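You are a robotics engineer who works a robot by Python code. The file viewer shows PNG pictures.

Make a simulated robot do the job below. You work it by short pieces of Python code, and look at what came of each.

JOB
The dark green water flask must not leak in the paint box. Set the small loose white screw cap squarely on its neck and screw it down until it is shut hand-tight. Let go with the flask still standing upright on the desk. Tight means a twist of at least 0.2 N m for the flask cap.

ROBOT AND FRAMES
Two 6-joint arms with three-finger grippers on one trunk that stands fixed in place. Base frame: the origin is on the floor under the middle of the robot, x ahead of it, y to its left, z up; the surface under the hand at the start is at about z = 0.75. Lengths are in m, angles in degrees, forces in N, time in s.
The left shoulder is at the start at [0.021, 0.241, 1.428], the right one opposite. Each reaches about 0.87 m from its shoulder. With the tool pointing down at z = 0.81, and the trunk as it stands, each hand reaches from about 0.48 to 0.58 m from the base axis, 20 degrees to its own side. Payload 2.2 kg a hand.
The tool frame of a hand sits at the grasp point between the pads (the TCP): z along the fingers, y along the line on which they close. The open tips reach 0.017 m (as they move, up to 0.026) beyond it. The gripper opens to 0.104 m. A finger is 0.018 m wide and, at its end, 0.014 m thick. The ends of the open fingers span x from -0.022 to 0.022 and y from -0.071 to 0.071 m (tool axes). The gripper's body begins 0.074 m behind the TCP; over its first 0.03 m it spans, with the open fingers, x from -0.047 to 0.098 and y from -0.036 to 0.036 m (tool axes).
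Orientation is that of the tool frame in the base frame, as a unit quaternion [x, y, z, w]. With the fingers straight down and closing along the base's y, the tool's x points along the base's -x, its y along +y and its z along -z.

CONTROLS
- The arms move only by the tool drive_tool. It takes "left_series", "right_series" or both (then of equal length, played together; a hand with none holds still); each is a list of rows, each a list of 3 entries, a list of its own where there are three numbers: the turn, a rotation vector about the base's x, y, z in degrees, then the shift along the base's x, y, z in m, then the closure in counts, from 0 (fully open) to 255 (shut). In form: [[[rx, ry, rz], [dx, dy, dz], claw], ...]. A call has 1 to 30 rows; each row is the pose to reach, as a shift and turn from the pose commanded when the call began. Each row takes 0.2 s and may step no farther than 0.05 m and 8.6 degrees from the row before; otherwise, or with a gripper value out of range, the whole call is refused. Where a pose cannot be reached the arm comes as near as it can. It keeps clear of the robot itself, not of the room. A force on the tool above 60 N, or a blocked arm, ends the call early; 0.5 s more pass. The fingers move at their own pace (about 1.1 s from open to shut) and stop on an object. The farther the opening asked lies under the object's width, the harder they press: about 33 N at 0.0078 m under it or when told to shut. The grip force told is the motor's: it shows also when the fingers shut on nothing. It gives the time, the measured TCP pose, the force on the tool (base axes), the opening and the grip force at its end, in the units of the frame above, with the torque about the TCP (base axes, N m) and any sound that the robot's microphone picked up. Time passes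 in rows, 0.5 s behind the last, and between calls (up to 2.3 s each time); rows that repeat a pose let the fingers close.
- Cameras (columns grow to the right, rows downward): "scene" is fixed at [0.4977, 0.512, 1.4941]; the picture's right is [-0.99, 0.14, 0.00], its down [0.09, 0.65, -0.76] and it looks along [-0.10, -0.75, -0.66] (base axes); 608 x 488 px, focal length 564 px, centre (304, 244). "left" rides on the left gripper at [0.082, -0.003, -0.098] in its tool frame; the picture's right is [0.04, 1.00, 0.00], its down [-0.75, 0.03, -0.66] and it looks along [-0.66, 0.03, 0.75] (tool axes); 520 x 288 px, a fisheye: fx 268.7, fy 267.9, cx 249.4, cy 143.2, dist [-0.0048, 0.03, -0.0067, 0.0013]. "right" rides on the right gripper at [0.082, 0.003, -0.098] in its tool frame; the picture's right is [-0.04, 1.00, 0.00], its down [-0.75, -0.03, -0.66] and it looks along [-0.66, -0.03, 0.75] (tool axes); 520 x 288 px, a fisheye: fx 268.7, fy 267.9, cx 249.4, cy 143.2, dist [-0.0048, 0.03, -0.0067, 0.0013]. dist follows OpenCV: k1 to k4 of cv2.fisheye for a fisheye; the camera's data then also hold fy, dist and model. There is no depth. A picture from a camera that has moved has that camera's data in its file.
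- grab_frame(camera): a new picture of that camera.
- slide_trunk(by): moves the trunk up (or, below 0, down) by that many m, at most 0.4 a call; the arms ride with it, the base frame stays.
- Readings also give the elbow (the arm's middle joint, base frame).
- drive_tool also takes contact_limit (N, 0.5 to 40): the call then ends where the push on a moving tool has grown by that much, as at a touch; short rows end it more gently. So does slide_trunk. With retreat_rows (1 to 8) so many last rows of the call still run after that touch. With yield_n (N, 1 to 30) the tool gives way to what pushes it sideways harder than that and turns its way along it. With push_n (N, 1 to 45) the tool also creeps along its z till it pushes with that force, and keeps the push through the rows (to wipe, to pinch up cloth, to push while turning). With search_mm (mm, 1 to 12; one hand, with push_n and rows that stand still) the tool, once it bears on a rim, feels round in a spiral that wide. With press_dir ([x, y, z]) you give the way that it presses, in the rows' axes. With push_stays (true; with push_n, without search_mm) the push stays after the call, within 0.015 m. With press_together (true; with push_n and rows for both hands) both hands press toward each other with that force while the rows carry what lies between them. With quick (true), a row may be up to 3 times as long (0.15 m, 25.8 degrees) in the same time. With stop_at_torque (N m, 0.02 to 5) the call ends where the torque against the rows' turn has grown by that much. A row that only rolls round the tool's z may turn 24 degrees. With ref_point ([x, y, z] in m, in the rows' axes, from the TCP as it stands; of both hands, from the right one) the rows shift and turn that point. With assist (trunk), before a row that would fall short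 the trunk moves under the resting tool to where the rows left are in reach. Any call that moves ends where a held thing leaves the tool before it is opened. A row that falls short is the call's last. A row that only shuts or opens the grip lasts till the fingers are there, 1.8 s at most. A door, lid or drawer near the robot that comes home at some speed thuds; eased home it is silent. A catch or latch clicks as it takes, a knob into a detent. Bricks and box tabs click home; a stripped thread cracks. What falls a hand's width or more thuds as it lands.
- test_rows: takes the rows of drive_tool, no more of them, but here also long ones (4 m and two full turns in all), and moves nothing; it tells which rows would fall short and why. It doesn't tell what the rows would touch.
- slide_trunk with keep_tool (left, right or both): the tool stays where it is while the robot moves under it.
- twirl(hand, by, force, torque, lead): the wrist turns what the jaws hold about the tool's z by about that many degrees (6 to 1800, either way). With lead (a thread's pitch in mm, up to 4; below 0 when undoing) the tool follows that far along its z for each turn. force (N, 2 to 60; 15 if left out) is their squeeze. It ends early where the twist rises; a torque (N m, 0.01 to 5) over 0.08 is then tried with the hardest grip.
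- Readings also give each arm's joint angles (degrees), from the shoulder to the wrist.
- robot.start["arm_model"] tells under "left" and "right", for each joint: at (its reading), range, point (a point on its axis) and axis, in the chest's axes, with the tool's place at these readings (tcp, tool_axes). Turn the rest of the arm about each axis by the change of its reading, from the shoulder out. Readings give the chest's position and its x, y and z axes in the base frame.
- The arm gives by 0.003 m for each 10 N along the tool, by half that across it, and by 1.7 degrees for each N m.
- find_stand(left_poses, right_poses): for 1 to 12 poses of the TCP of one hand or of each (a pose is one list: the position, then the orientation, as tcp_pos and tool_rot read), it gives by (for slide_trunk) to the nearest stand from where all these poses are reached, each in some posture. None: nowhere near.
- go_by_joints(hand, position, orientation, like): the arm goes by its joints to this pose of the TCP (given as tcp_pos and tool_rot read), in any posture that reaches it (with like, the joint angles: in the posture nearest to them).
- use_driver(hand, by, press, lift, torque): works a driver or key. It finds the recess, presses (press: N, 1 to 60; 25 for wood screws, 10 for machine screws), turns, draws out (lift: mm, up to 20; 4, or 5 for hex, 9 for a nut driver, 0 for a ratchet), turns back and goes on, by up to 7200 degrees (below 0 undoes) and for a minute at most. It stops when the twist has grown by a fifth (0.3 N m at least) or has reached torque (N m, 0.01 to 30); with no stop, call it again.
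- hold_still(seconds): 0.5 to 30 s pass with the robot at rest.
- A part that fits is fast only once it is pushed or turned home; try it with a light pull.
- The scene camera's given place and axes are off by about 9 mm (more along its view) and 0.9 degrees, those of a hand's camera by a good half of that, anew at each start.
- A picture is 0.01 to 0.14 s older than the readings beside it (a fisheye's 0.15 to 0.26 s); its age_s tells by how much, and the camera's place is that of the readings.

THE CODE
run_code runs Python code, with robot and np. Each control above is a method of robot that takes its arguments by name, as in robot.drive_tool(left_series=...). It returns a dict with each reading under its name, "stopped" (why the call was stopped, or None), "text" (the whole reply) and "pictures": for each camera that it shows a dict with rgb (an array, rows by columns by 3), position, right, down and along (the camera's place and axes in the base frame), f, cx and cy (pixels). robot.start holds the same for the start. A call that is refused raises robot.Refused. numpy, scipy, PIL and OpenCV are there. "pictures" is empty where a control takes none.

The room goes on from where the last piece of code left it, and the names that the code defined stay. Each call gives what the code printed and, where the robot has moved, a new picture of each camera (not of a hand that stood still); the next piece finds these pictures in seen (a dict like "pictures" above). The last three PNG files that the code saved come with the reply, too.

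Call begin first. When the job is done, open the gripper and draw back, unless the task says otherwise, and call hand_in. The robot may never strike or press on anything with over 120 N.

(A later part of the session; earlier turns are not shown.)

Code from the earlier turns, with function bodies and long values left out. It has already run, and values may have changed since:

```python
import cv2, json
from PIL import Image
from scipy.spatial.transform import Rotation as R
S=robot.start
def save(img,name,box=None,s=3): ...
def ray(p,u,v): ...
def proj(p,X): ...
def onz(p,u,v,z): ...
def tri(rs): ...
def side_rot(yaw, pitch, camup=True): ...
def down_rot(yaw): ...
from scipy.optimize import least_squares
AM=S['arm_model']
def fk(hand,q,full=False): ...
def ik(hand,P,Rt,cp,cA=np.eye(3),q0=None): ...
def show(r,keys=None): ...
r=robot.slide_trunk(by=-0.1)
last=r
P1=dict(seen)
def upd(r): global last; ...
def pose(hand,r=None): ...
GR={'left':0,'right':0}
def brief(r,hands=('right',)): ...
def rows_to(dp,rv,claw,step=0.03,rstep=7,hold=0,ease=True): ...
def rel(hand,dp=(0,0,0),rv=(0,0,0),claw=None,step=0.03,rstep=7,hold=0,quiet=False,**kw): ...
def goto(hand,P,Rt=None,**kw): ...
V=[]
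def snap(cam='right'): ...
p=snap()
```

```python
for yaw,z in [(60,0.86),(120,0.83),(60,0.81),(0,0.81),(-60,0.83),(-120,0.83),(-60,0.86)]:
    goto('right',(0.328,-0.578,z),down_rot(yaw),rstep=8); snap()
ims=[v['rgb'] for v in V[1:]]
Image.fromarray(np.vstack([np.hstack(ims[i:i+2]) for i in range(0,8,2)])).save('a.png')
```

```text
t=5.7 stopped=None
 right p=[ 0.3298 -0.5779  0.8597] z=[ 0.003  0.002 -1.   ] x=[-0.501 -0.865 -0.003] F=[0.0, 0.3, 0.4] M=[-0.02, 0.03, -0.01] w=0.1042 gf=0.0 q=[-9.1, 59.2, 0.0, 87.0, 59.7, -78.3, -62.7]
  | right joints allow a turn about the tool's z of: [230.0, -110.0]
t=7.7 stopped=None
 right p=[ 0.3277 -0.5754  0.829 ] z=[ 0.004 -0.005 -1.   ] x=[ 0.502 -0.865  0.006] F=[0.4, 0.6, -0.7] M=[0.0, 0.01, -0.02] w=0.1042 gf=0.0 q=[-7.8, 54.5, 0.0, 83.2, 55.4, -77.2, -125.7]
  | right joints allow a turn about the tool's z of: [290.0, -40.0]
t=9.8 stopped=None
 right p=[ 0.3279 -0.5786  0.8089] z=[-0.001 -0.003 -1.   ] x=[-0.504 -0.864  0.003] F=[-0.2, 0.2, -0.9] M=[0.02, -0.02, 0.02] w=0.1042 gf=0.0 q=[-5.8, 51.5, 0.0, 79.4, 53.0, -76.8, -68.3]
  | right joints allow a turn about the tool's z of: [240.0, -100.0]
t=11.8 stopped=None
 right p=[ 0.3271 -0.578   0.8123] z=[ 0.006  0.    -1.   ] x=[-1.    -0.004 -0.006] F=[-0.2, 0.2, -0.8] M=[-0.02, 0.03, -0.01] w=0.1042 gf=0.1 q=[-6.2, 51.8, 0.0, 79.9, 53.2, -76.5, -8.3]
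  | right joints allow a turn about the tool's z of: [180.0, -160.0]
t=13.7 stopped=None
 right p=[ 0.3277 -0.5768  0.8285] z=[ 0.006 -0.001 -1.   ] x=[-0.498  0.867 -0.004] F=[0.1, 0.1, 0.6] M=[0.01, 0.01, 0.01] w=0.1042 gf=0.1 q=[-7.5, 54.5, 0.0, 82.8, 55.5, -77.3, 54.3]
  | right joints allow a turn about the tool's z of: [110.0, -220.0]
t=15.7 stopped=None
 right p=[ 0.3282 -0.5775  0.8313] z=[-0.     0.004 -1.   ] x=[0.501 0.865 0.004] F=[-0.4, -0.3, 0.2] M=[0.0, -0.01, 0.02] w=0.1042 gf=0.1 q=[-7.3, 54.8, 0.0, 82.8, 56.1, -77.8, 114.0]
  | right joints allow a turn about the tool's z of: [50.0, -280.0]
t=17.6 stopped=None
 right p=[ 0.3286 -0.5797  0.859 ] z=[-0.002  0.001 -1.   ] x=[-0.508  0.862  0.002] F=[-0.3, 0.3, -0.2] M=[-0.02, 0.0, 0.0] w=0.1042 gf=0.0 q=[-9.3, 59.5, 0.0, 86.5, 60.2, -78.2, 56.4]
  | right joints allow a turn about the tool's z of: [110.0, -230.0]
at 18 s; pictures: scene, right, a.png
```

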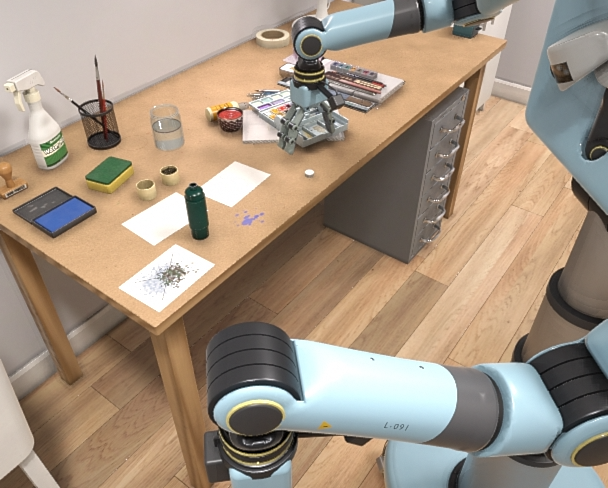

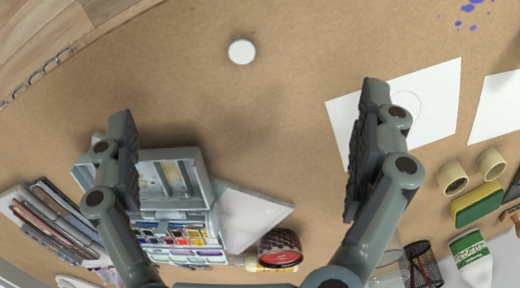

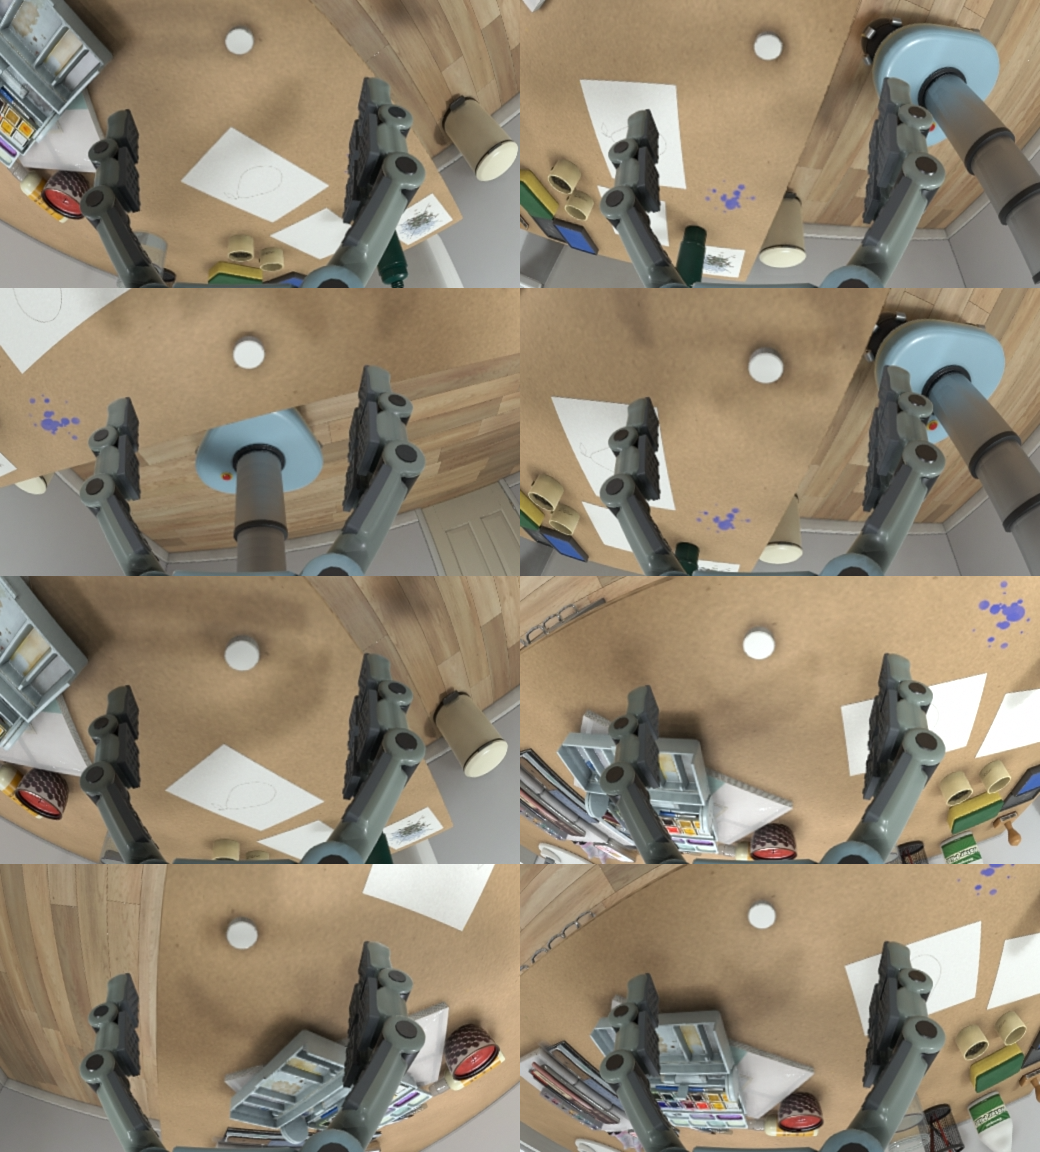

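```python
def capfit(p,guess,rad=26):
    img=p['rgb'].astype(np.float32); u,v=guess
    x0,y0=max(0,int(u-rad)),max(0,int(v-rad))
    c=img[y0:y0+2*rad,x0:x0+2*rad,2]
    big=cv2.resize(c,None,fx=8,fy=8,interpolation=cv2.INTER_CUBIC)
    top=np.percentile(big,93); bg=np.median(big[:30])
    m=(big>0.6*top+0.4*bg).astype(np.uint8)
    cs,_=cv2.findContours(m,cv2.RETR_EXTERNAL,cv2.CHAIN_APPROX_NONE)
    cs=max(cs,key=cv2.contourArea)[:,0,:]
    pts=(cs+0.5)/8-0.5+[x0,y0]
    return pts
W=[dict(P1['right'])]
obs=[] # (view, name, u, v)
corn={'A':(0.4995,-0.672,0.745),'B':(0.418,-0.602,0.745),'C':(0.516,-0.487,0.745),'D':(0.598,-0.557,0.745)}
for i,p in enumerate(V):
    if i>0:
        g=proj(p,[0.328,-0.58,0.758])[0]
        pts=capfit(p,g); e=cv2.fitEllipse(pts.astype(np.float32)); p['cappts']=pts
        obs.append((i,'cap',*e[0])); print(i,g.round(1),np.round(e[0],2),np.round(e[1],1))
man={0:{'A':(90,101),'B':(121,32),'C':(236,103),'D':(189,156)},
1:{'A':(181,181),'B':(231,127),'C':(329,185),'D':(273,222)},
2:{'A':(60,80),'B':(156,85),'C':(166,189)},
3:{'C':(22,85)},
4:{'A':(31,109),'C':(155,222)},
5:{'A':(166,214),'B':(224,168),'C':(324,225),'D':(262,254)},
6:{'B':(321,131),'C':(467,97),'A':(331,200)},
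7:{'B':(362,29),'A':(463,67)},
8:{'B':(325,102),'C':(461,57),'D':(457,143)}}
for i,d in man.items():
    g=np.ascontiguousarray(V[i]['rgb'][:,:,2])
    for n,(u,v) in d.items():
        c=cv2.cornerSubPix(g,np.array([[[u,v]]],np.float32),(4,4),(-1,-1),(3,50,0.01))[0,0]
        obs.append((i,n,*c)); print(i,n,(u,v),c.round(1),proj(V[i],corn[n])[0].round(1))
for p in V[:3]:
    Rm=p['rot'].as_matrix(); print(Rm.T@(p['position']-p['tcp']),Rm.T@p['right'],Rm.T@p['along'])
```

```text
1 [248.3  48.8] [238.91  41.25] [24.4 27. ]
2 [250.5  51.2] [247.49  46.94] [24.2 26.8]
3 [250.2  70. ] [248.33  66.17] [27.3 30.1]
4 [248.5  86. ] [245.31  79.73] [29.1 33.5]
5 [245.2  83.1] [241.53  79.64] [29.2 33.1]
6 [246.6  73.7] [238.37  69.03] [27.  30.4]
7 [249.8  72.2] [241.64  70.99] [26.3 29.2]
8 [248.2  56.5] [241.47  51.92] [23.9 26.2]
0 A (90, 101) [ 89.4 101.2] [ 92.  103.7]
0 B (121, 32) [119.   31.4] [121.5  35.5]
0 C (236, 103) [235.4 102.8] [235.3 105.3]
0 D (189, 156) [188.5 155.7] [189.3 157.6]
1 A (181, 181) [180.3 180.7] [180.1 183.3]
1 B (231, 127) [230.5 126.5] [230.1 129.9]
1 C (329, 185) [328.6 185.2] [327.2 187.8]
1 D (273, 222) [272.  221.9] [271.3 224.4]
2 A (60, 80) [59.3 79.5] [58.6 73.8]
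2 B (156, 85) [155.2  84.9] [154.2  79.3]
2 C (166, 189) [165.8 188.6] [164.4 185.4]
3 C (22, 85) [21.8 85.4] [24.4 75.5]
4 A (31, 109) [ 30.5 108.3] [ 32.2 106.1]
4 C (155, 222) [155.  221.7] [157. 220.]
5 A (166, 214) [164.6 213.9] [173.  215.8]
5 B (224, 168) [223.3 167.7] [225.5 166.7]
5 C (324, 225) [323.8 224.9] [331.4 220. ]
5 D (262, 254) [260.5 254.4] [271.  252.8]
6 B (321, 131) [320.4 130.3] [326. 131.]
6 C (467, 97) [466.6  96.5] [468.9  86.5]
6 A (331, 200) [329.7 199.6] [341.7 197.9]
7 B (362, 29) [362.1  28.6] [369.1  34. ]
7 A (463, 67) [461.5  66.6] [465.3  67. ]
8 B (325, 102) [324.2 101.7] [319.4 112.4]
8 C (461, 57) [460.6  56.5] [452.1  73.9]
8 D (457, 143) [457. 143.] [443.2 146.6]
[ 0.0824  0.0024 -0.0981] [-4.060e-02  9.992e-01  5.000e-04] [-0.6574 -0.0271  0.753 ]
[ 0.08139784  0.0012574  -0.09729784] [-0.04059832  0.9991188   0.00199832] [-0.65584658 -0.02812049  0.75434658]
[ 0.08057704  0.00260663 -0.0973854 ] [-3.65232326e-02  9.99245851e-01 -2.69923250e-04] [-0.65504931 -0.02380151  0.75522506]
at 18 s; pictures: none, as the robot has not moved
```

```python
def nominal(hand):
    p=S['pictures'][hand]; P,Q=pose(hand,S); Rm=Q.as_matrix()
    C=np.stack([p['right'],p['down'],p['along']],1)
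    return Rm.T@(p['position']-P), R.from_matrix(Rm.T@C)
NOM={h:nominal(h) for h in('left','right')}
print(NOM['right'][0],NOM['right'][1].as_matrix().T.round(4))
print(NOM['left'][0],NOM['left'][1].as_matrix().T.round(4))
def toolpose(p):
    t,r=NOM[p['cam']]
    C=R.from_matrix(np.stack([p['right'],p['down'],p['along']],1))
    Q=C*r.inv(); P=p['position']-Q.apply(t)
    return P,Q
for p in V:
    P,Q=toolpose(p); print((P-p['tcp']).round(4),np.degrees((Q*p['rot'].inv()).as_rotvec()).round(2))
r=robot.grab_frame(camera='right'); print(r['text'], {a:b for a,b in r['pictures']['right'].items() if a!='rgb'}); print({a:b for a,b in V[-1].items() if a not in('rgb','cappts')})
print({a:b for a,b in seen['right'].items() if a!='rgb'})
```

```text
[ 0.08089584  0.0021618  -0.0982    ] [[-4.100e-02  9.992e-01 -4.000e-04]
 [-7.536e-01 -3.110e-02 -6.566e-01]
 [-6.561e-01 -2.660e-02  7.542e-01]]
[ 0.08009544 -0.0023602  -0.0982    ] [[ 0.0409  0.9992 -0.0011]
 [-0.7538  0.0301 -0.6564]
 [-0.6558  0.0276  0.7544]]
[-0.0013  0.0002  0.    ] [-0.06 -0.1   0.02]
[-0.0005 -0.0011 -0.0009] [-0.14  0.01  0.02]
[-0.0006  0.0006 -0.0009] [-0.08  0.04  0.25]
[-0.0009 -0.0037 -0.0008] [ 0.07 -0.01 -0.01]
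[-0.0022 -0.0019  0.0009] [ 0.22  0.01 -0.  ]
[ 0.      0.0019 -0.0004] [-0.12 -0.03 -0.03]
[ 0.0019 -0.0003 -0.0009] [-0.05  0.1  -0.  ]
[ 0.0016 -0.0015 -0.0006] [-0.1   0.07  0.  ]
[ 0.0007  0.0015 -0.001 ] [ 0.04 -0.05  0.06]
taken {'position': array([ 0.2901, -0.5076,  0.9564]), 'right': array([8.812e-01, 4.728e-01, 5.000e-04]), 'down': array([ 0.357 , -0.6658,  0.6552]), 'along': array([ 0.3101, -0.5772, -0.7554]), 'f': 268.7, 'cx': 249.4, 'cy': 143.2, 'fy': 267.9, 'dist': array([-0.0048,  0.03  , -0.0067,  0.0013]), 'model': 'fisheye', 'age_s': 0.239}
{'position': array([ 0.2901, -0.5076,  0.9564]), 'right': array([8.812e-01, 4.728e-01, 5.000e-04]), 'down': array([ 0.357 , -0.6658,  0.6552]), 'along': array([ 0.3101, -0.5772, -0.7554]), 'f': 268.7, 'cx': 249.4, 'cy': 143.2, 'fy': 267.9, 'dist': array([-0.0048,  0.03  , -0.0067,  0.0013]), 'model': 'fisheye', 'age_s': 0.239, 'tcp': array([ 0.3286, -0.5797,  0.859 ]), 'rot': Rotation.from_matrix(array([[-5.07690799e-01,  8.61537600e-01, -1.73697097e-03],
                            [ 8.61537600e-01,  5.07692800e-01,  9.92554838e-04],
                            [ 1.73697097e-03, -9.92554838e-04, -9.99997999e-01]])), 'cam': 'right'}
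{'position': array([ 0.2901, -0.5076,  0.9564]), 'right': array([8.812e-01, 4.728e-01, 5.000e-04]), 'down': array([ 0.357 , -0.6658,  0.6552]), 'along': array([ 0.3101, -0.5772, -0.7554]), 'f': 268.7, 'cx': 249.4, 'cy': 143.2, 'fy': 267.9, 'dist': array([-0.0048,  0.03  , -0.0067,  0.0013]), 'model': 'fisheye', 'age_s': 0.239}
at 18 s; pictures: none, as the robot has not moved
```

```python
def cam_from(P,Q,hand,x):
    t,r=NOM[hand]
    C=(Q*R.from_rotvec(x[3:6])*r).as_matrix()
    p=S['pictures'][hand]
    return dict(position=P+Q.apply(t+x[:3]),right=C[:,0],down=C[:,1],along=C[:,2],f=p['f'],fy=p['fy'],cx=p['cx'],cy=p['cy'],dist=p['dist'],model='fisheye')
names=['cap','A','B','C','D']
def fit(w,free=0):
    poses=[]
    for p in V:
        P,Q=toolpose(p); poses.append((w*P+(1-w)*p['tcp'],R.from_rotvec(w*(Q*p['rot'].inv()).as_rotvec())*p['rot']))
    n=len(V)
    def res(x):
        X=x[6:21].reshape(5,3); out=[]
        d=x[21:].reshape(n,6) if free else np.zeros((n,6))
        cams=[cam_from(P+d[i,:3],R.from_rotvec(d[i,3:])*Q,'right',x[:6]) for i,(P,Q) in enumerate(poses)]
        for i,nm,u,v in obs: out+=list((proj(cams[i],X[names.index(nm)])[0]-[u,v])/0.4)
        out+=list(x[:3]/0.005)+list(x[3:6]/0.01)
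        if free: out+=list((d[:,:3]/free).ravel())+list((d[:,3:]/0.0015).ravel())
        return np.array(out)
    x0=np.r_[np.zeros(6),0.328,-0.58,0.758,np.array([corn[k] for k in 'ABCD']).ravel(),np.zeros(6*n if free else 0)]
    s=least_squares(res,x0,x_scale=0.001)
    print('w',w,'rms px',0.4*np.sqrt(np.mean(s.fun[:2*len(obs)]**2)),'cost',s.cost,'mount',(s.x[:3]*1000).round(1),np.degrees(s.x[3:6]).round(2)); print(s.x[6:21].reshape(5,3).round(4))
    if free: print((s.x[21:].reshape(n,6)[:,:3]*1000).round(1))
    return s.x
for w in (0,0.5,1): fit(w)
xx=fit(0.5,0.0008)
```

```text
w 0 rms px 3.7742734656991956 cost 3037.7714205545385 mount [  4.9   8.6 -12.2] [ 0.73 -1.79 -0.13]
[[ 0.3256 -0.5789  0.7696]
 [ 0.4925 -0.6663  0.7687]
 [ 0.4164 -0.5949  0.765 ]
 [ 0.5089 -0.4827  0.7711]
 [ 0.6109 -0.5517  0.7613]]
w 0.5 rms px 3.8308073180235227 cost 3132.382777386852 mount [  4.2   7.6 -18.7] [ 0.64 -1.77  0.02]
[[ 0.3258 -0.5795  0.7763]
 [ 0.4915 -0.6668  0.7758]
 [ 0.4158 -0.5954  0.7722]
 [ 0.5091 -0.4839  0.7774]
 [ 0.6112 -0.553   0.7675]]
w 1 rms px 3.928693275686223 cost 3298.6959880406207 mount [  3.6   6.6 -25. ] [ 0.55 -1.75  0.15]
[[ 0.3259 -0.5801  0.7827]
 [ 0.4907 -0.6674  0.7825]
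 [ 0.4153 -0.5958  0.7792]
 [ 0.5093 -0.485   0.7835]
 [ 0.6115 -0.5541  0.7735]]
w 0.5 rms px 1.8470157409599475 cost 1180.4433044595685 mount [ 4.4  4.9 -1.6] [ 0.11 -1.53 -0.32]
[[ 0.3259 -0.5794  0.7567]
 [ 0.4938 -0.6661  0.7559]
 [ 0.4163 -0.5952  0.7526]
 [ 0.5106 -0.4822  0.7578]
 [ 0.6009 -0.5525  0.7557]]
[[-0.1 -0.3  0.2]
 [ 0.6  0.5  1.2]
 [-0.1 -0.9  0.1]
 [ 1.   0.1  0.8]
 [ 0.3  0.5  0.6]
 [-1.9  1.8 -0.2]
 [-0.2  3.8  1.2]
 [-0.4  0.2 -0.3]
 [ 0.8 -5.6 -3.6]]
at 18 s; pictures: none, as the robot has not moved
```

```python
x=fit(0.5)
for i,nm,u,v in obs:
    P,Q=toolpose(V[i]); c=cam_from(P,Q,'right',x[:6])
    print(i,nm,(proj(c,x[6:21].reshape(5,3)[names.index(nm)])[0]-[u,v]).round(1))
```

```text
w 0.5 rms px 3.8308073180235227 cost 3132.382777386852 mount [  4.2   7.6 -18.7] [ 0.64 -1.77  0.02]
[[ 0.3258 -0.5795  0.7763]
 [ 0.4915 -0.6668  0.7758]
 [ 0.4158 -0.5954  0.7722]
 [ 0.5091 -0.4839  0.7774]
 [ 0.6112 -0.553   0.7675]]
1 cap [2.9 1.6]
2 cap [-1.2  0.1]
3 cap [-4.   2.8]
4 cap [-2.7  2.7]
5 cap [-4.9 -1.9]
6 cap [-2.4 -0. ]
7 cap [-3.  -0.9]
8 cap [-2.3 -0.6]
0 A [-1.9 -2.8]
0 B [0.9 0.3]
0 C [-2.6 -1.1]
0 D [2.2 4. ]
1 A [-2.6 -0.5]
1 B [0.3 1.9]
1 C [-0.9  2.3]
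1 D [-1.9  2.2]
2 A [-2.1 -4.1]
2 B [-1.8 -1. ]
2 C [-1.1 -1.8]
3 C [-1.8 -0.2]
4 A [-0.   1.9]
4 C [2.3 0.9]
5 A [5.4 0.2]
5 B [ 2.6 -0.7]
5 C [ 7.6 -3.5]
5 D [ 9.  -2.5]
6 B [ 3.4 -2.9]
6 C [ 5.9 -9.9]
6 A [ 6.6 -2.2]
7 B [-1.7 -0.1]
7 A [0.1 3.3]
8 B [-6.6  5.8]
8 C [-5.7 15.6]
8 D [-9.4  3.9]
at 18 s; pictures: none, as the robot has not moved
```

```python
V=[]
def still(s=0.6): return upd(robot.hold_still(seconds=s))
still(); snap(); brief(last)
for yaw,z in [(-120,0.82),(-60,0.80),(0,0.86),(60,0.86),(120,0.82),(60,0.80),(0,0.80)]:
    goto('right',(0.327,-0.579,z),down_rot(yaw),rstep=8,hold=1,quiet=True); a=pose('right')[0]; still(); p=snap(); print(a,p['tcp'],toolpose(p)[0].round(4))
ims=[v['rgb'] for v in V]
Image.fromarray(np.vstack([np.hstack(ims[i:i+2]) for i in range(0,8,2)])).save('a.png')
```

```text
t=18.2 stopped=None
 right p=[ 0.3284 -0.5801  0.8592] z=[-0.002  0.001 -1.   ] x=[-0.504  0.864  0.002] F=[0.3, -0.6, 0.0] M=[0.02, 0.01, -0.01] w=0.1042 gf=0.1 q=[-9.3, 59.6, 0.0, 86.5, 60.2, -78.2, 56.6]
[ 0.3281 -0.5786  0.8185] [ 0.3278 -0.5785  0.8186] [ 0.3295 -0.5797  0.818 ]
[ 0.3267 -0.5775  0.7993] [ 0.3263 -0.5783  0.8009] [ 0.3262 -0.5766  0.8009]
[ 0.3267 -0.5787  0.8612] [ 0.3269 -0.5789  0.8614] [ 0.3257 -0.5785  0.8602]
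[ 0.328  -0.5786  0.8603] [ 0.328  -0.5787  0.8603] [ 0.3284 -0.5801  0.8597]
[ 0.3255 -0.5806  0.8196] [ 0.3254 -0.5807  0.8197] [ 0.3261 -0.5819  0.8194]
[ 0.3261 -0.5783  0.7998] [ 0.3261 -0.5783  0.8   ] [ 0.3267 -0.5792  0.7994]
[ 0.3284 -0.5783  0.8001] [ 0.3284 -0.5785  0.8002] [ 0.3284 -0.579   0.7982]
at 37 s; pictures: scene, right, a.png
```

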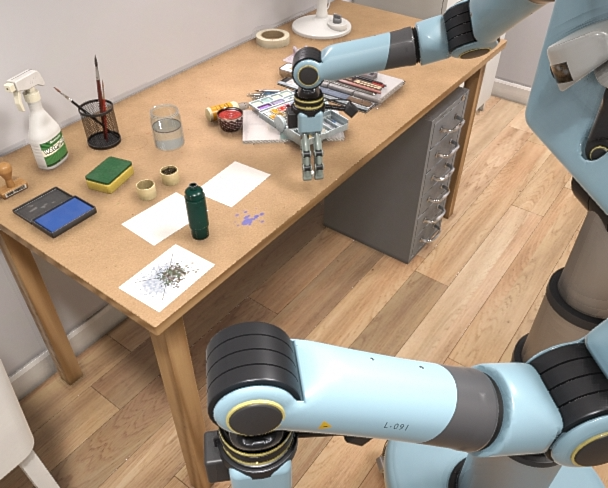

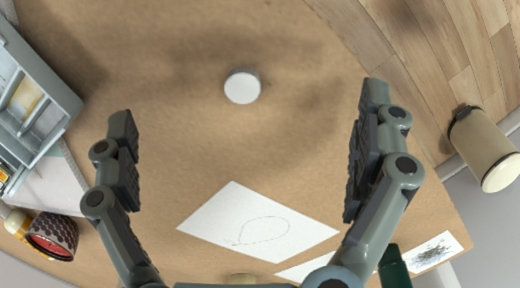

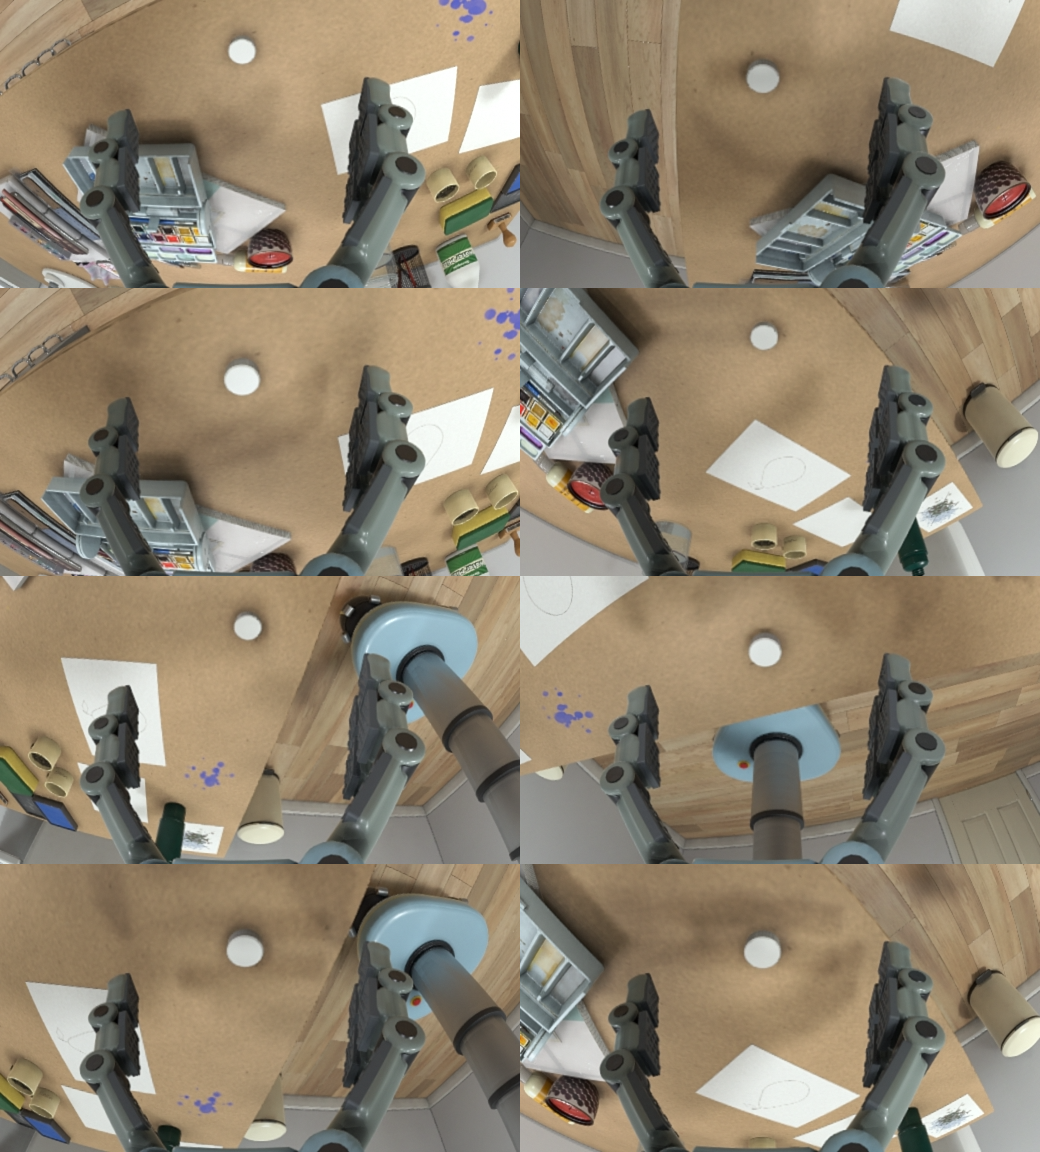

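```python
obs=[]
for i,p in enumerate(V):
    g=proj(p,[0.326,-0.58,0.758])[0]+[-4,-3]
    pts=capfit(p,g); e=cv2.fitEllipse(pts.astype(np.float32)); p['cappts']=pts
    obs.append((i,'cap',*e[0]))
man={0:{'B':(321,104),'C':(457,67),'D':(449,150)},1:{'B':(371,30),'A':(473,66)},2:{'C':(493,101)},
3:{'A':(186,184),'B':(235,132),'C':(331,187),'D':(276,223)},4:{'A':(61,82),'B':(156,88),'C':(165,190)},5:{'C':(14,90)},6:{'A':(25,118),'C':(156,229)},7:{'A':(176,228),'B':(232,181),'C':(339,232),'D':(277,263)}}
for i,d in man.items():
    g=np.ascontiguousarray(V[i]['rgb'][:,:,2])
    for n,(u,v) in d.items():
        c=cv2.cornerSubPix(g,np.array([[[u,v]]],np.float32),(4,4),(-1,-1),(3,50,0.01))[0,0]
        obs.append((i,n,*c))
for w in (0,0.5,1): fit(w)
xx=fit(0.5,0.0006)
```

```text
w 0 rms px 1.1470063566514719 cost 232.45689133024587 mount [0.7 4.3 6.7] [ 0.12 -0.74 -0.23]
[[ 0.3255 -0.5797  0.7528]
 [ 0.4967 -0.662   0.7454]
 [ 0.4152 -0.5931  0.7459]
 [ 0.5127 -0.4791  0.7453]
 [ 0.5932 -0.5507  0.7503]]
w 0.5 rms px 1.0594808488504726 cost 199.180630554394 mount [0.8 4.  6.1] [ 0.11 -1.   -0.24]
[[ 0.3259 -0.5799  0.7534]
 [ 0.4967 -0.6621  0.7468]
 [ 0.4157 -0.5933  0.7469]
 [ 0.5132 -0.479   0.7462]
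 [ 0.5954 -0.5505  0.7507]]
w 1 rms px 1.1000850433890161 cost 215.0857293506602 mount [1.2 3.7 4.2] [ 0.1  -1.28 -0.28]
[[ 0.3264 -0.5802  0.7552]
 [ 0.497  -0.6622  0.7494]
 [ 0.4162 -0.5935  0.749 ]
 [ 0.514  -0.4786  0.7483]
 [ 0.5978 -0.55    0.7524]]
w 0.5 rms px 0.7819406167262718 cost 125.95805321372993 mount [-0.7  4.4  0.2] [ 0.21 -0.82 -0.09]
[[ 0.3259 -0.58    0.7612]
 [ 0.4942 -0.6617  0.7547]
 [ 0.4148 -0.5937  0.7539]
 [ 0.511  -0.4807  0.7536]
 [ 0.5963 -0.5514  0.7554]]
[[ 0.5 -0.  -0.4]
 [-0.1  0.1  0.6]
 [ 0.1 -0.2  0.1]
 [ 0.3  0.2  0.8]
 [-0.8 -0.6 -0.5]
 [ 0.1  0.3 -0.3]
 [ 0.6  0.4 -0. ]
 [-0.6 -0.2 -0.3]]
at 37 s; pictures: none, as the robot has not moved
```

```python
def resid(x,w=0.5):
    for i,nm,u,v in obs:
        p=V[i];P,Q=toolpose(p); P=w*P+(1-w)*p['tcp'];Q=R.from_rotvec(w*(Q*p['rot'].inv()).as_rotvec())*p['rot']
        if len(x)>21:
            d=x[21:].reshape(-1,6)[i];P=P+d[:3];Q=R.from_rotvec(d[3:])*Q
        c=cam_from(P,Q,'right',x[:6])
        print(i,nm,np.round([u,v],1),(proj(c,x[6:21].reshape(5,3)[names.index(nm)])[0]-[u,v]).round(1))
resid(xx)
save(V[7]['rgb'],'a.png',(202,48,282,128),12)
save(V[0]['rgb'],'b.png',(400,40,520,180),7)
```

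```text
0 cap [241.5  51.2] [-0.5  0.3]
1 cap [242.4  78.3] [-0.2 -0.3]
2 cap [241.5  91.7] [-0. -0.]
3 cap [243.6  49.1] [-0.1  0. ]
4 cap [247.2  51.1] [ 0.  -0.3]
5 cap [244.5  76. ] [-0.2 -0.1]
6 cap [244.3  86.9] [-0.1  0.3]
7 cap [242.1  88.1] [ 0.1 -0. ]
0 B [320.5 104.4] [0.1 1.1]
0 C [456.7  65.7] [0.9 1.5]
0 D [449. 150.] [-0.3 -3.9]
1 B [369.3  29.9] [-0.1 -0. ]
1 A [472.7  66.7] [0.3 0.5]
2 C [493.1  99.4] [-0.   0.1]
3 A [185.2 183.8] [ 0.4 -0.4]
3 B [234.8 131.1] [ 0.4 -0.1]
3 C [330.4 187.2] [ 0.4 -0.7]
3 D [275.2 222.9] [-1.1  2. ]
4 A [60.4 81.3] [-0.2 -0. ]
4 B [155.7  87.4] [0.  0.1]
4 C [165.2 189.8] [ 0.4 -0.3]
5 C [14.2 90.2] [0.2 0.1]
6 A [ 24.9 117.6] [ 0.  -0.1]
6 C [155.4 229.7] [ 0.1 -0.2]
7 A [175.1 228. ] [ 0.5 -0.3]
7 B [231.6 180.1] [ 0.1 -0.7]
7 C [340.  231.3] [ 0.1 -0.5]
7 D [276.4 263.3] [-1.4  1.8]
at 37 s; pictures: a.png, b.png
```

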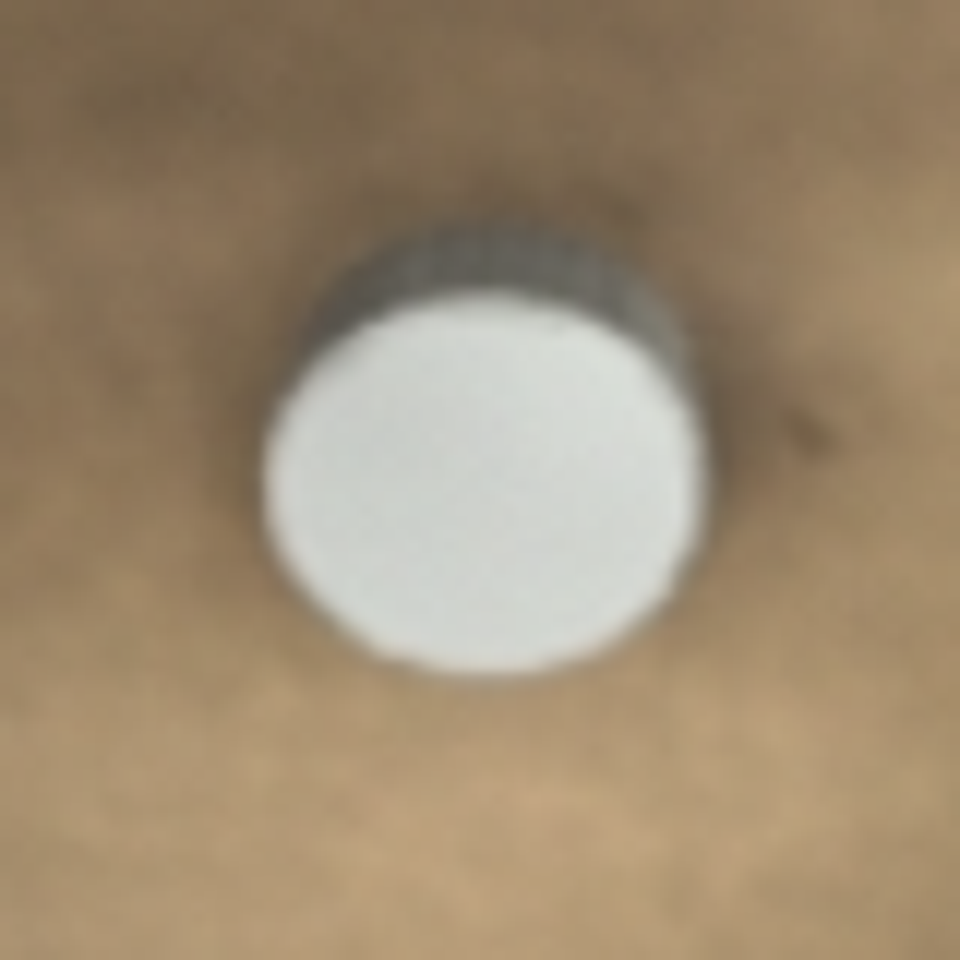

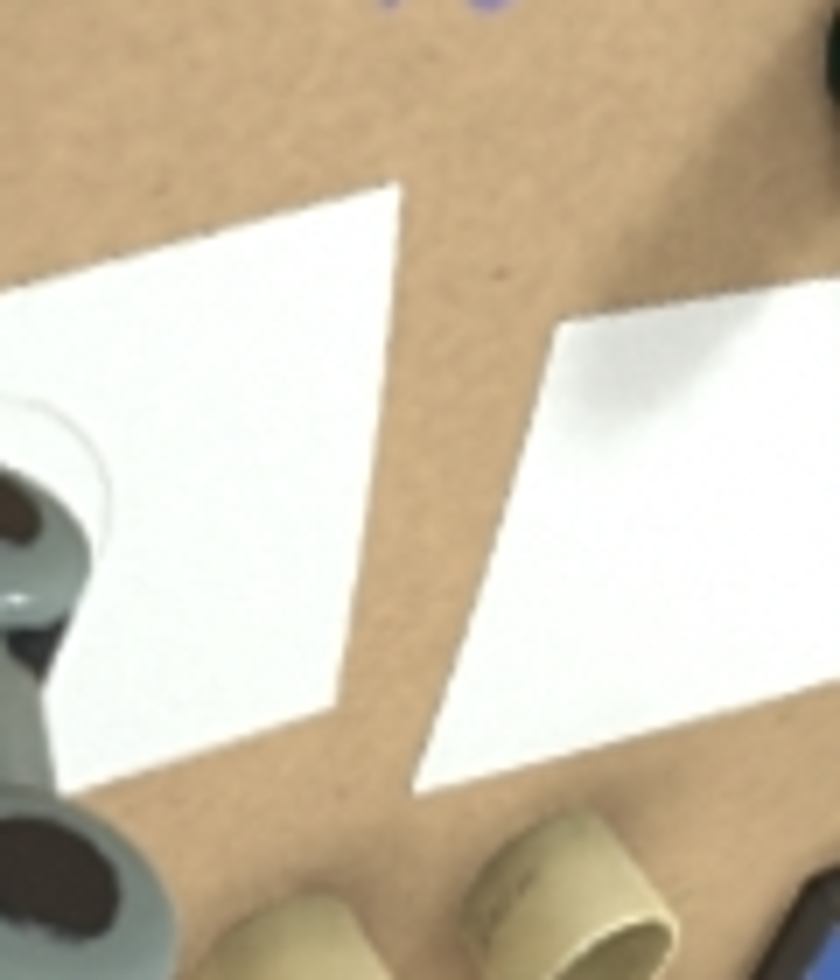

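```python
obs=[o for o in obs if not(o[0]==0 and o[1]=='D')]
c=cv2.cornerSubPix(np.ascontiguousarray(V[0]['rgb'][:,:,2]),np.array([[[447.5,140.5]]],np.float32),(4,4),(-1,-1),(3,50,0.01))[0,0]; obs.append((0,'D',*c))
for w in (0,0.5,1): fit(w)
xx=fit(0.5,0.0006); MOUNT={'right':xx[:6].copy(),'left':np.zeros(6)}
def avgpose(p):
    P,Q=toolpose(p); return 0.5*(P+p['tcp']),R.from_rotvec(0.5*(Q*p['rot'].inv()).as_rotvec())*p['rot']
def cal(p):
    P,Q=avgpose(p); c=cam_from(P,Q,p['cam'],MOUNT[p['cam']]); c['rgb']=p['rgb']; return c
def circ(X):
    A=np.c_[2*X[:,:2],np.ones(len(X))]; s=np.linalg.lstsq(A,(X[:,:2]**2).sum(1),rcond=None)[0]
    return s[:2],np.sqrt(s[2]+s[0]**2+s[1]**2)
for p in V:
    c=cal(p); X=np.array([onz(c,u,v,xx[8]) for u,v in p['cappts'][::10]]); print(circ(X))
c=cal(V[7]); 
for z in (0.745,0.748,0.75,0.752): print(z,onz(c,202+485/12-.5,48+222/12-.5,z),onz(c,202+485/12-.5,48+290/12-.5,xx[8]))
```

```text
w 0 rms px 0.6061664810241219 cost 65.53041760381852 mount [-2.1  3.7  5.5] [-0.04 -0.34 -0.22]
[[ 0.3255 -0.5797  0.7565]
 [ 0.4936 -0.6607  0.7485]
 [ 0.4137 -0.5929  0.7494]
 [ 0.5098 -0.4809  0.7482]
 [ 0.5875 -0.5489  0.7489]]
w 0.5 rms px 0.5230249610822765 cost 49.33154251539773 mount [-1.8  3.3  4.6] [-0.04 -0.61 -0.34]
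[[ 0.3259 -0.5799  0.7575]
 [ 0.4938 -0.6604  0.7502]
 [ 0.4142 -0.593   0.7506]
 [ 0.5103 -0.4804  0.7494]
 [ 0.5897 -0.5482  0.7496]]
w 1 rms px 0.6834995382769967 cost 83.64672887947056 mount [-1.4  2.9  2.3] [-0.05 -0.9  -0.48]
[[ 0.3264 -0.5802  0.7595]
 [ 0.4943 -0.6603  0.753 ]
 [ 0.4148 -0.593   0.7529]
 [ 0.5109 -0.4796  0.7517]
 [ 0.592  -0.5472  0.7515]]
w 0.5 rms px 0.11840024802743031 cost 7.677911826075846 mount [-2.1  3.7  0.5] [-0.01 -0.61 -0.09]
[[ 0.3259 -0.5799  0.7622]
 [ 0.4928 -0.6609  0.7549]
 [ 0.4139 -0.5935  0.7548]
 [ 0.5101 -0.4815  0.7541]
 [ 0.5901 -0.5493  0.7536]]
[[-0.2 -0.1  0.2]
 [-0.1  0.1  0.1]
 [ 0.2 -0.2 -0.1]
 [ 0.6  0.3  0.3]
 [-0.8 -0.6 -0.5]
 [ 0.2  0.1  0.1]
 [ 0.4  0.4  0.3]
 [-0.4  0.1 -0.4]]
(array([ 0.3262153 , -0.57989881]), np.float64(0.010031128856409046))
(array([ 0.32593009, -0.58023361]), np.float64(0.01004796741337807))
(array([ 0.32580464, -0.58002826]), np.float64(0.010145875740149104))
(array([ 0.32526139, -0.58004523]), np.float64(0.010125240570673988))
(array([ 0.3271612 , -0.57868578]), np.float64(0.010054667062090553))
(array([ 0.32558173, -0.57985323]), np.float64(0.010117945339321397))
(array([ 0.32549896, -0.58024499]), np.float64(0.010214667471724635))
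(array([ 0.32693349, -0.58010338]), np.float64(0.01034572274307485))
0.745 [ 0.32039884 -0.58029091  0.745     ] [ 0.31598151 -0.57965554  0.76216923]
0.748 [ 0.31901481 -0.58014995  0.748     ] [ 0.31598151 -0.57965554  0.76216923]
0.75 [ 0.31809212 -0.58005598  0.75      ] [ 0.31598151 -0.57965554  0.76216923]
0.752 [ 0.31716943 -0.57996202  0.752     ] [ 0.31598151 -0.57965554  0.76216923]
at 37 s; pictures: none, as the robot has not moved
```

```python
VC=V; obsC=obs; V=[]
goto('right',(0.36,-0.55,0.93),down_rot(0),quiet=True)
goto('right',(0.575,-0.40,0.93),down_rot(0),hold=1); still(); snap()
save(V[0]['rgb'],'a.png',None,2.5)
```

```text
t=40.5 stopped=None
 right p=[ 0.5719 -0.4025  0.9285] z=[ 0.002  0.002 -1.   ] x=[-1.     0.    -0.002] F=[0.4, 0.2, 0.2] M=[0.03, -0.02, 0.02] w=0.1042 gf=0.0 q=[41.8, 17.9, 0.0, 60.6, 13.8, -102.4, -8.8]
  | right joints allow a turn about the tool's z of: [180.0, -160.0]
at 41 s; pictures: scene, right, a.png
```

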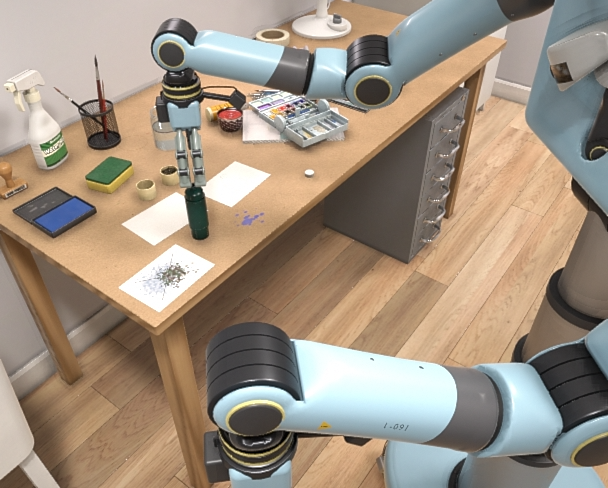

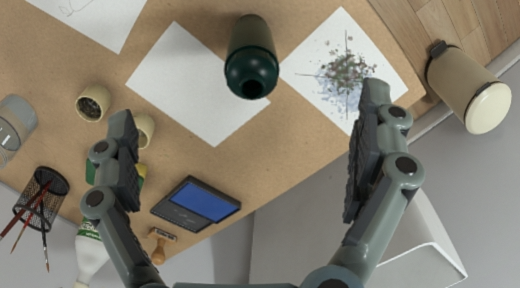

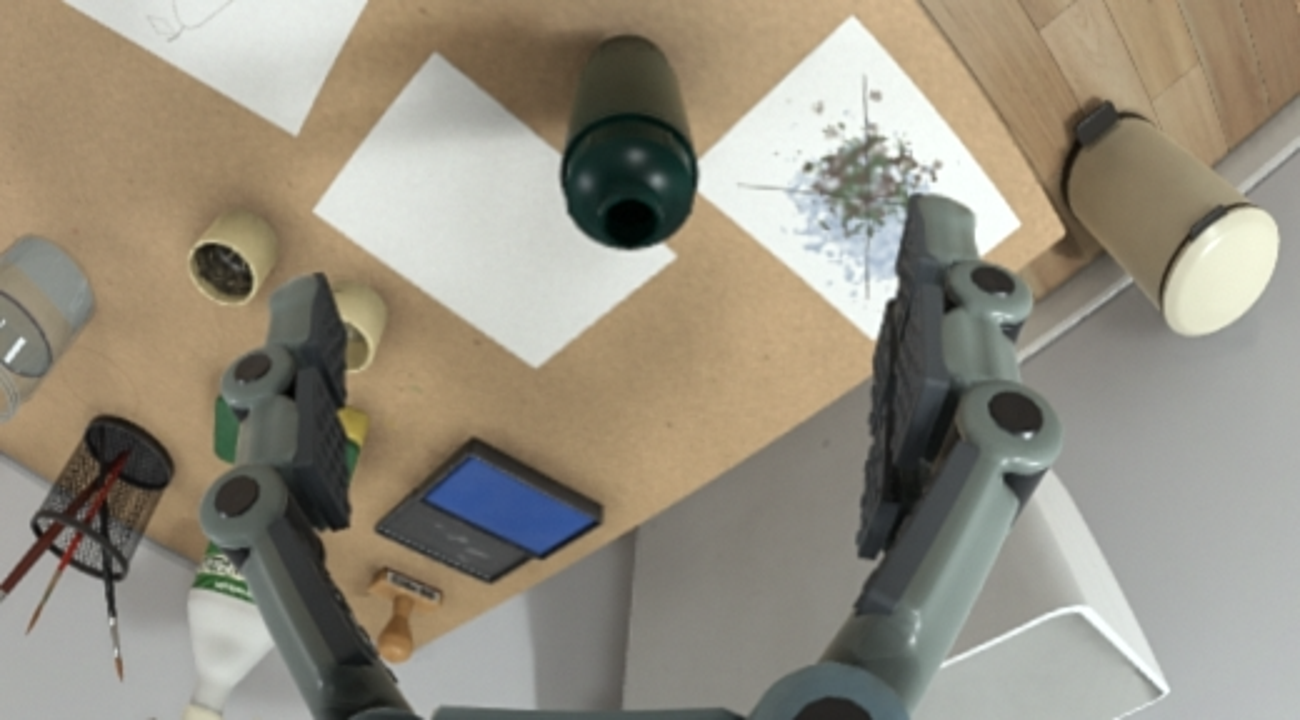

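```python
for yaw,z in [(60,0.92),(120,0.92),(60,0.95),(0,0.91),(-60,0.92),(-120,0.92),(-60,0.95)]:
    goto('right',(0.577,-0.397,z),down_rot(yaw),rstep=8,hold=1,quiet=True); still(); p=snap(); print(p['tcp'],toolpose(p)[0].round(4),last['right_contact_force'])
def gam(img,g=0.5): return (255*(img/255.)**g).astype(np.uint8)
tiles=[];off=[]
for p in V:
    g=proj(cal(p),[0.578,-0.397,0.875])[0].round().astype(int); off.append(g-[40,45])
    tiles.append(cv2.resize(gam(p['rgb'][g[1]-45:g[1]+35,g[0]-40:g[0]+40]),None,fx=5,fy=5,interpolation=cv2.INTER_CUBIC))
Image.fromarray(np.vstack([np.hstack(tiles[:4]),np.hstack(tiles[4:])])).save('a.png'); print(off)
```

```text
[ 0.578  -0.3944  0.9224] [ 0.5778 -0.3969  0.922 ] [-0.2, 0.8, 0.7]
[ 0.5779 -0.3974  0.9202] [ 0.5784 -0.4002  0.9201] [-0.2, 0.5, 0.4]
[ 0.5782 -0.3974  0.9499] [ 0.5761 -0.3992  0.9492] [0.1, 0.2, 1.2]
[ 0.5762 -0.3969  0.9118] [ 0.5755 -0.397   0.9111] [-0.7, 0.4, 0.5]
[ 0.5765 -0.3974  0.9164] [ 0.5775 -0.3963  0.9165] [-0.5, 1.1, -0.6]
[ 0.5771 -0.397   0.9218] [ 0.58   -0.3974  0.9207] [-0.9, 0.6, -0.9]
[ 0.5757 -0.3982  0.9494] [ 0.5778 -0.3963  0.949 ] [0.0, 0.1, -0.4]
[array([213,  40]), array([204,  36]), array([203,  41]), array([205,  21]), array([205,  49]), array([205,  42]), array([204,  38]), array([207,  19])]
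at 59 s; pictures: scene, right, a.png
```

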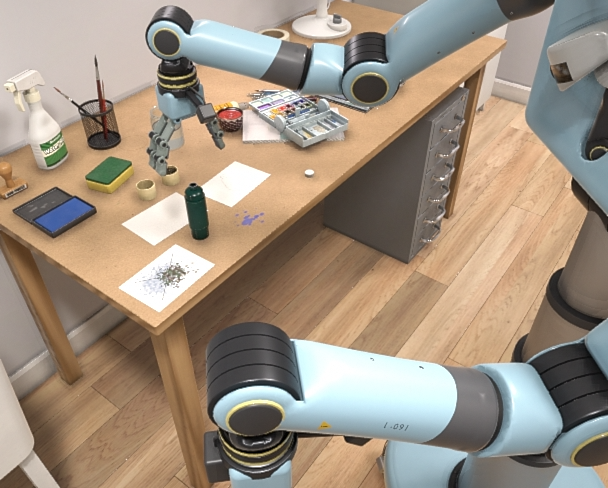

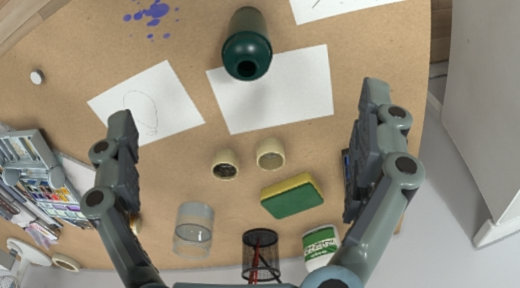

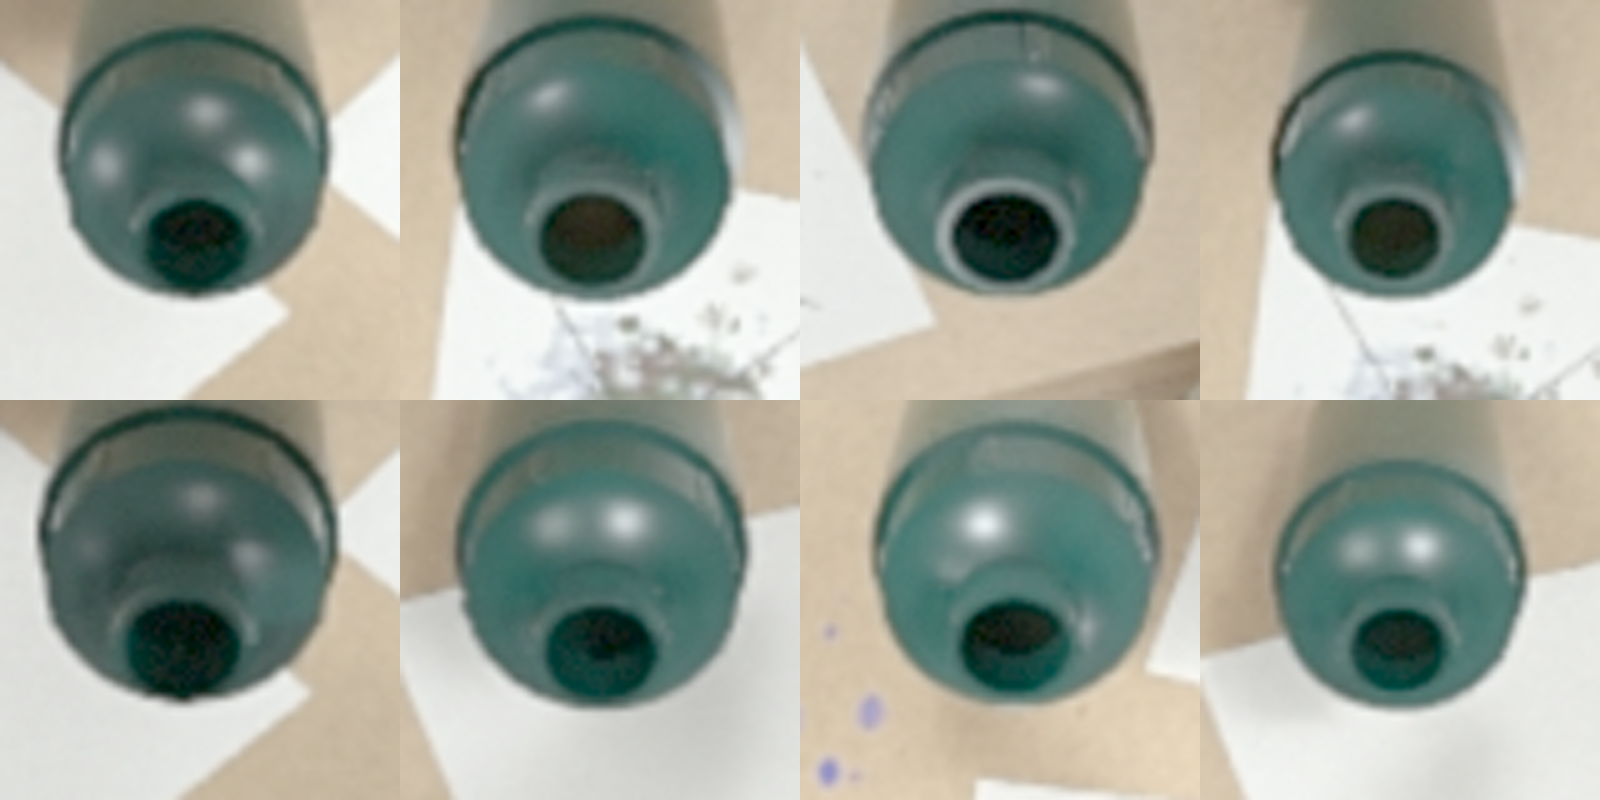

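```python
cent=[(197,243),(593,238),(1005,237),(1394,237),(184,648),(601,653),(1016,648),(1399,650)]
rs=[];mouth=[]
for i,(p,c) in enumerate(zip(V,cent)):
    u=(c[0]-400*(i%4)+.5)/5-.5+off[i][0]; v=(c[1]-400*(i//4)+.5)/5-.5+off[i][1]
    mouth.append((u,v)); rs.append(ray(cal(p),u,v))
NECK,e=tri(rs); print(NECK,np.round(e,4))
for p,(u,v) in zip(V,mouth): print(onz(cal(p),u,v,NECK[2]).round(4))
VF=V
c=cal(V[2]); d=np.linalg.norm(NECK-c['position']); print('outer',(1076-936)/5/268.7*d,'inner',(1060-950)/5/268.7*d)
def ring(C,r,n=60):
    a=np.linspace(0,2*np.pi,n); return np.array(C)+r*np.c_[np.cos(a),np.sin(a),0*a]
def overlay(c,rings,box,s=8,g=0.6):
    x0,y0,x1,y1=box
    im=cv2.resize(gam(c['rgb'][y0:y1,x0:x1],g),None,fx=s,fy=s,interpolation=cv2.INTER_CUBIC)
    for X,col in rings:
        uv=(proj(c,X)-[x0,y0]+.5)*s-.5
        for a in uv: cv2.circle(im,(int(round(a[0])),int(round(a[1]))),1,col,-1)
    return im
p=dict(P1['right']);p['cam']='right';p['tcp']=np.array([0.4295,-0.4661,0.9079]);p['rot']=R.from_quat([0,1,0,0])
x,y,z=NECK
rg=[(ring([x,y,z],.0075),(255,0,0)),(ring([x,y,z-.008],.0075),(255,255,0)),(ring([x,y,z-.02],.0175),(255,0,255)),(ring([x,y,z-.032],.019),(0,255,255)),(ring([x,y,0.753],.017),(255,0,0))]
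Image.fromarray(overlay(cal(p),rg,(260,120,380,250))).save('a.png')
```

```text
[ 0.57842452 -0.398203    0.87901004] [0.0004 0.0004 0.0003 0.0001 0.0007 0.0003 0.0009 0.0003]
[ 0.5781 -0.3979  0.879 ]
[ 0.5784 -0.3977  0.879 ]
[ 0.5782 -0.3979  0.879 ]
[ 0.5785 -0.3981  0.879 ]
[ 0.5784 -0.399   0.879 ]
[ 0.5781 -0.398   0.879 ]
[ 0.5793 -0.3982  0.879 ]
[ 0.5784 -0.3985  0.879 ]
outer 0.016665561704650635 inner 0.013094369910796927
at 59 s; pictures: a.png
```

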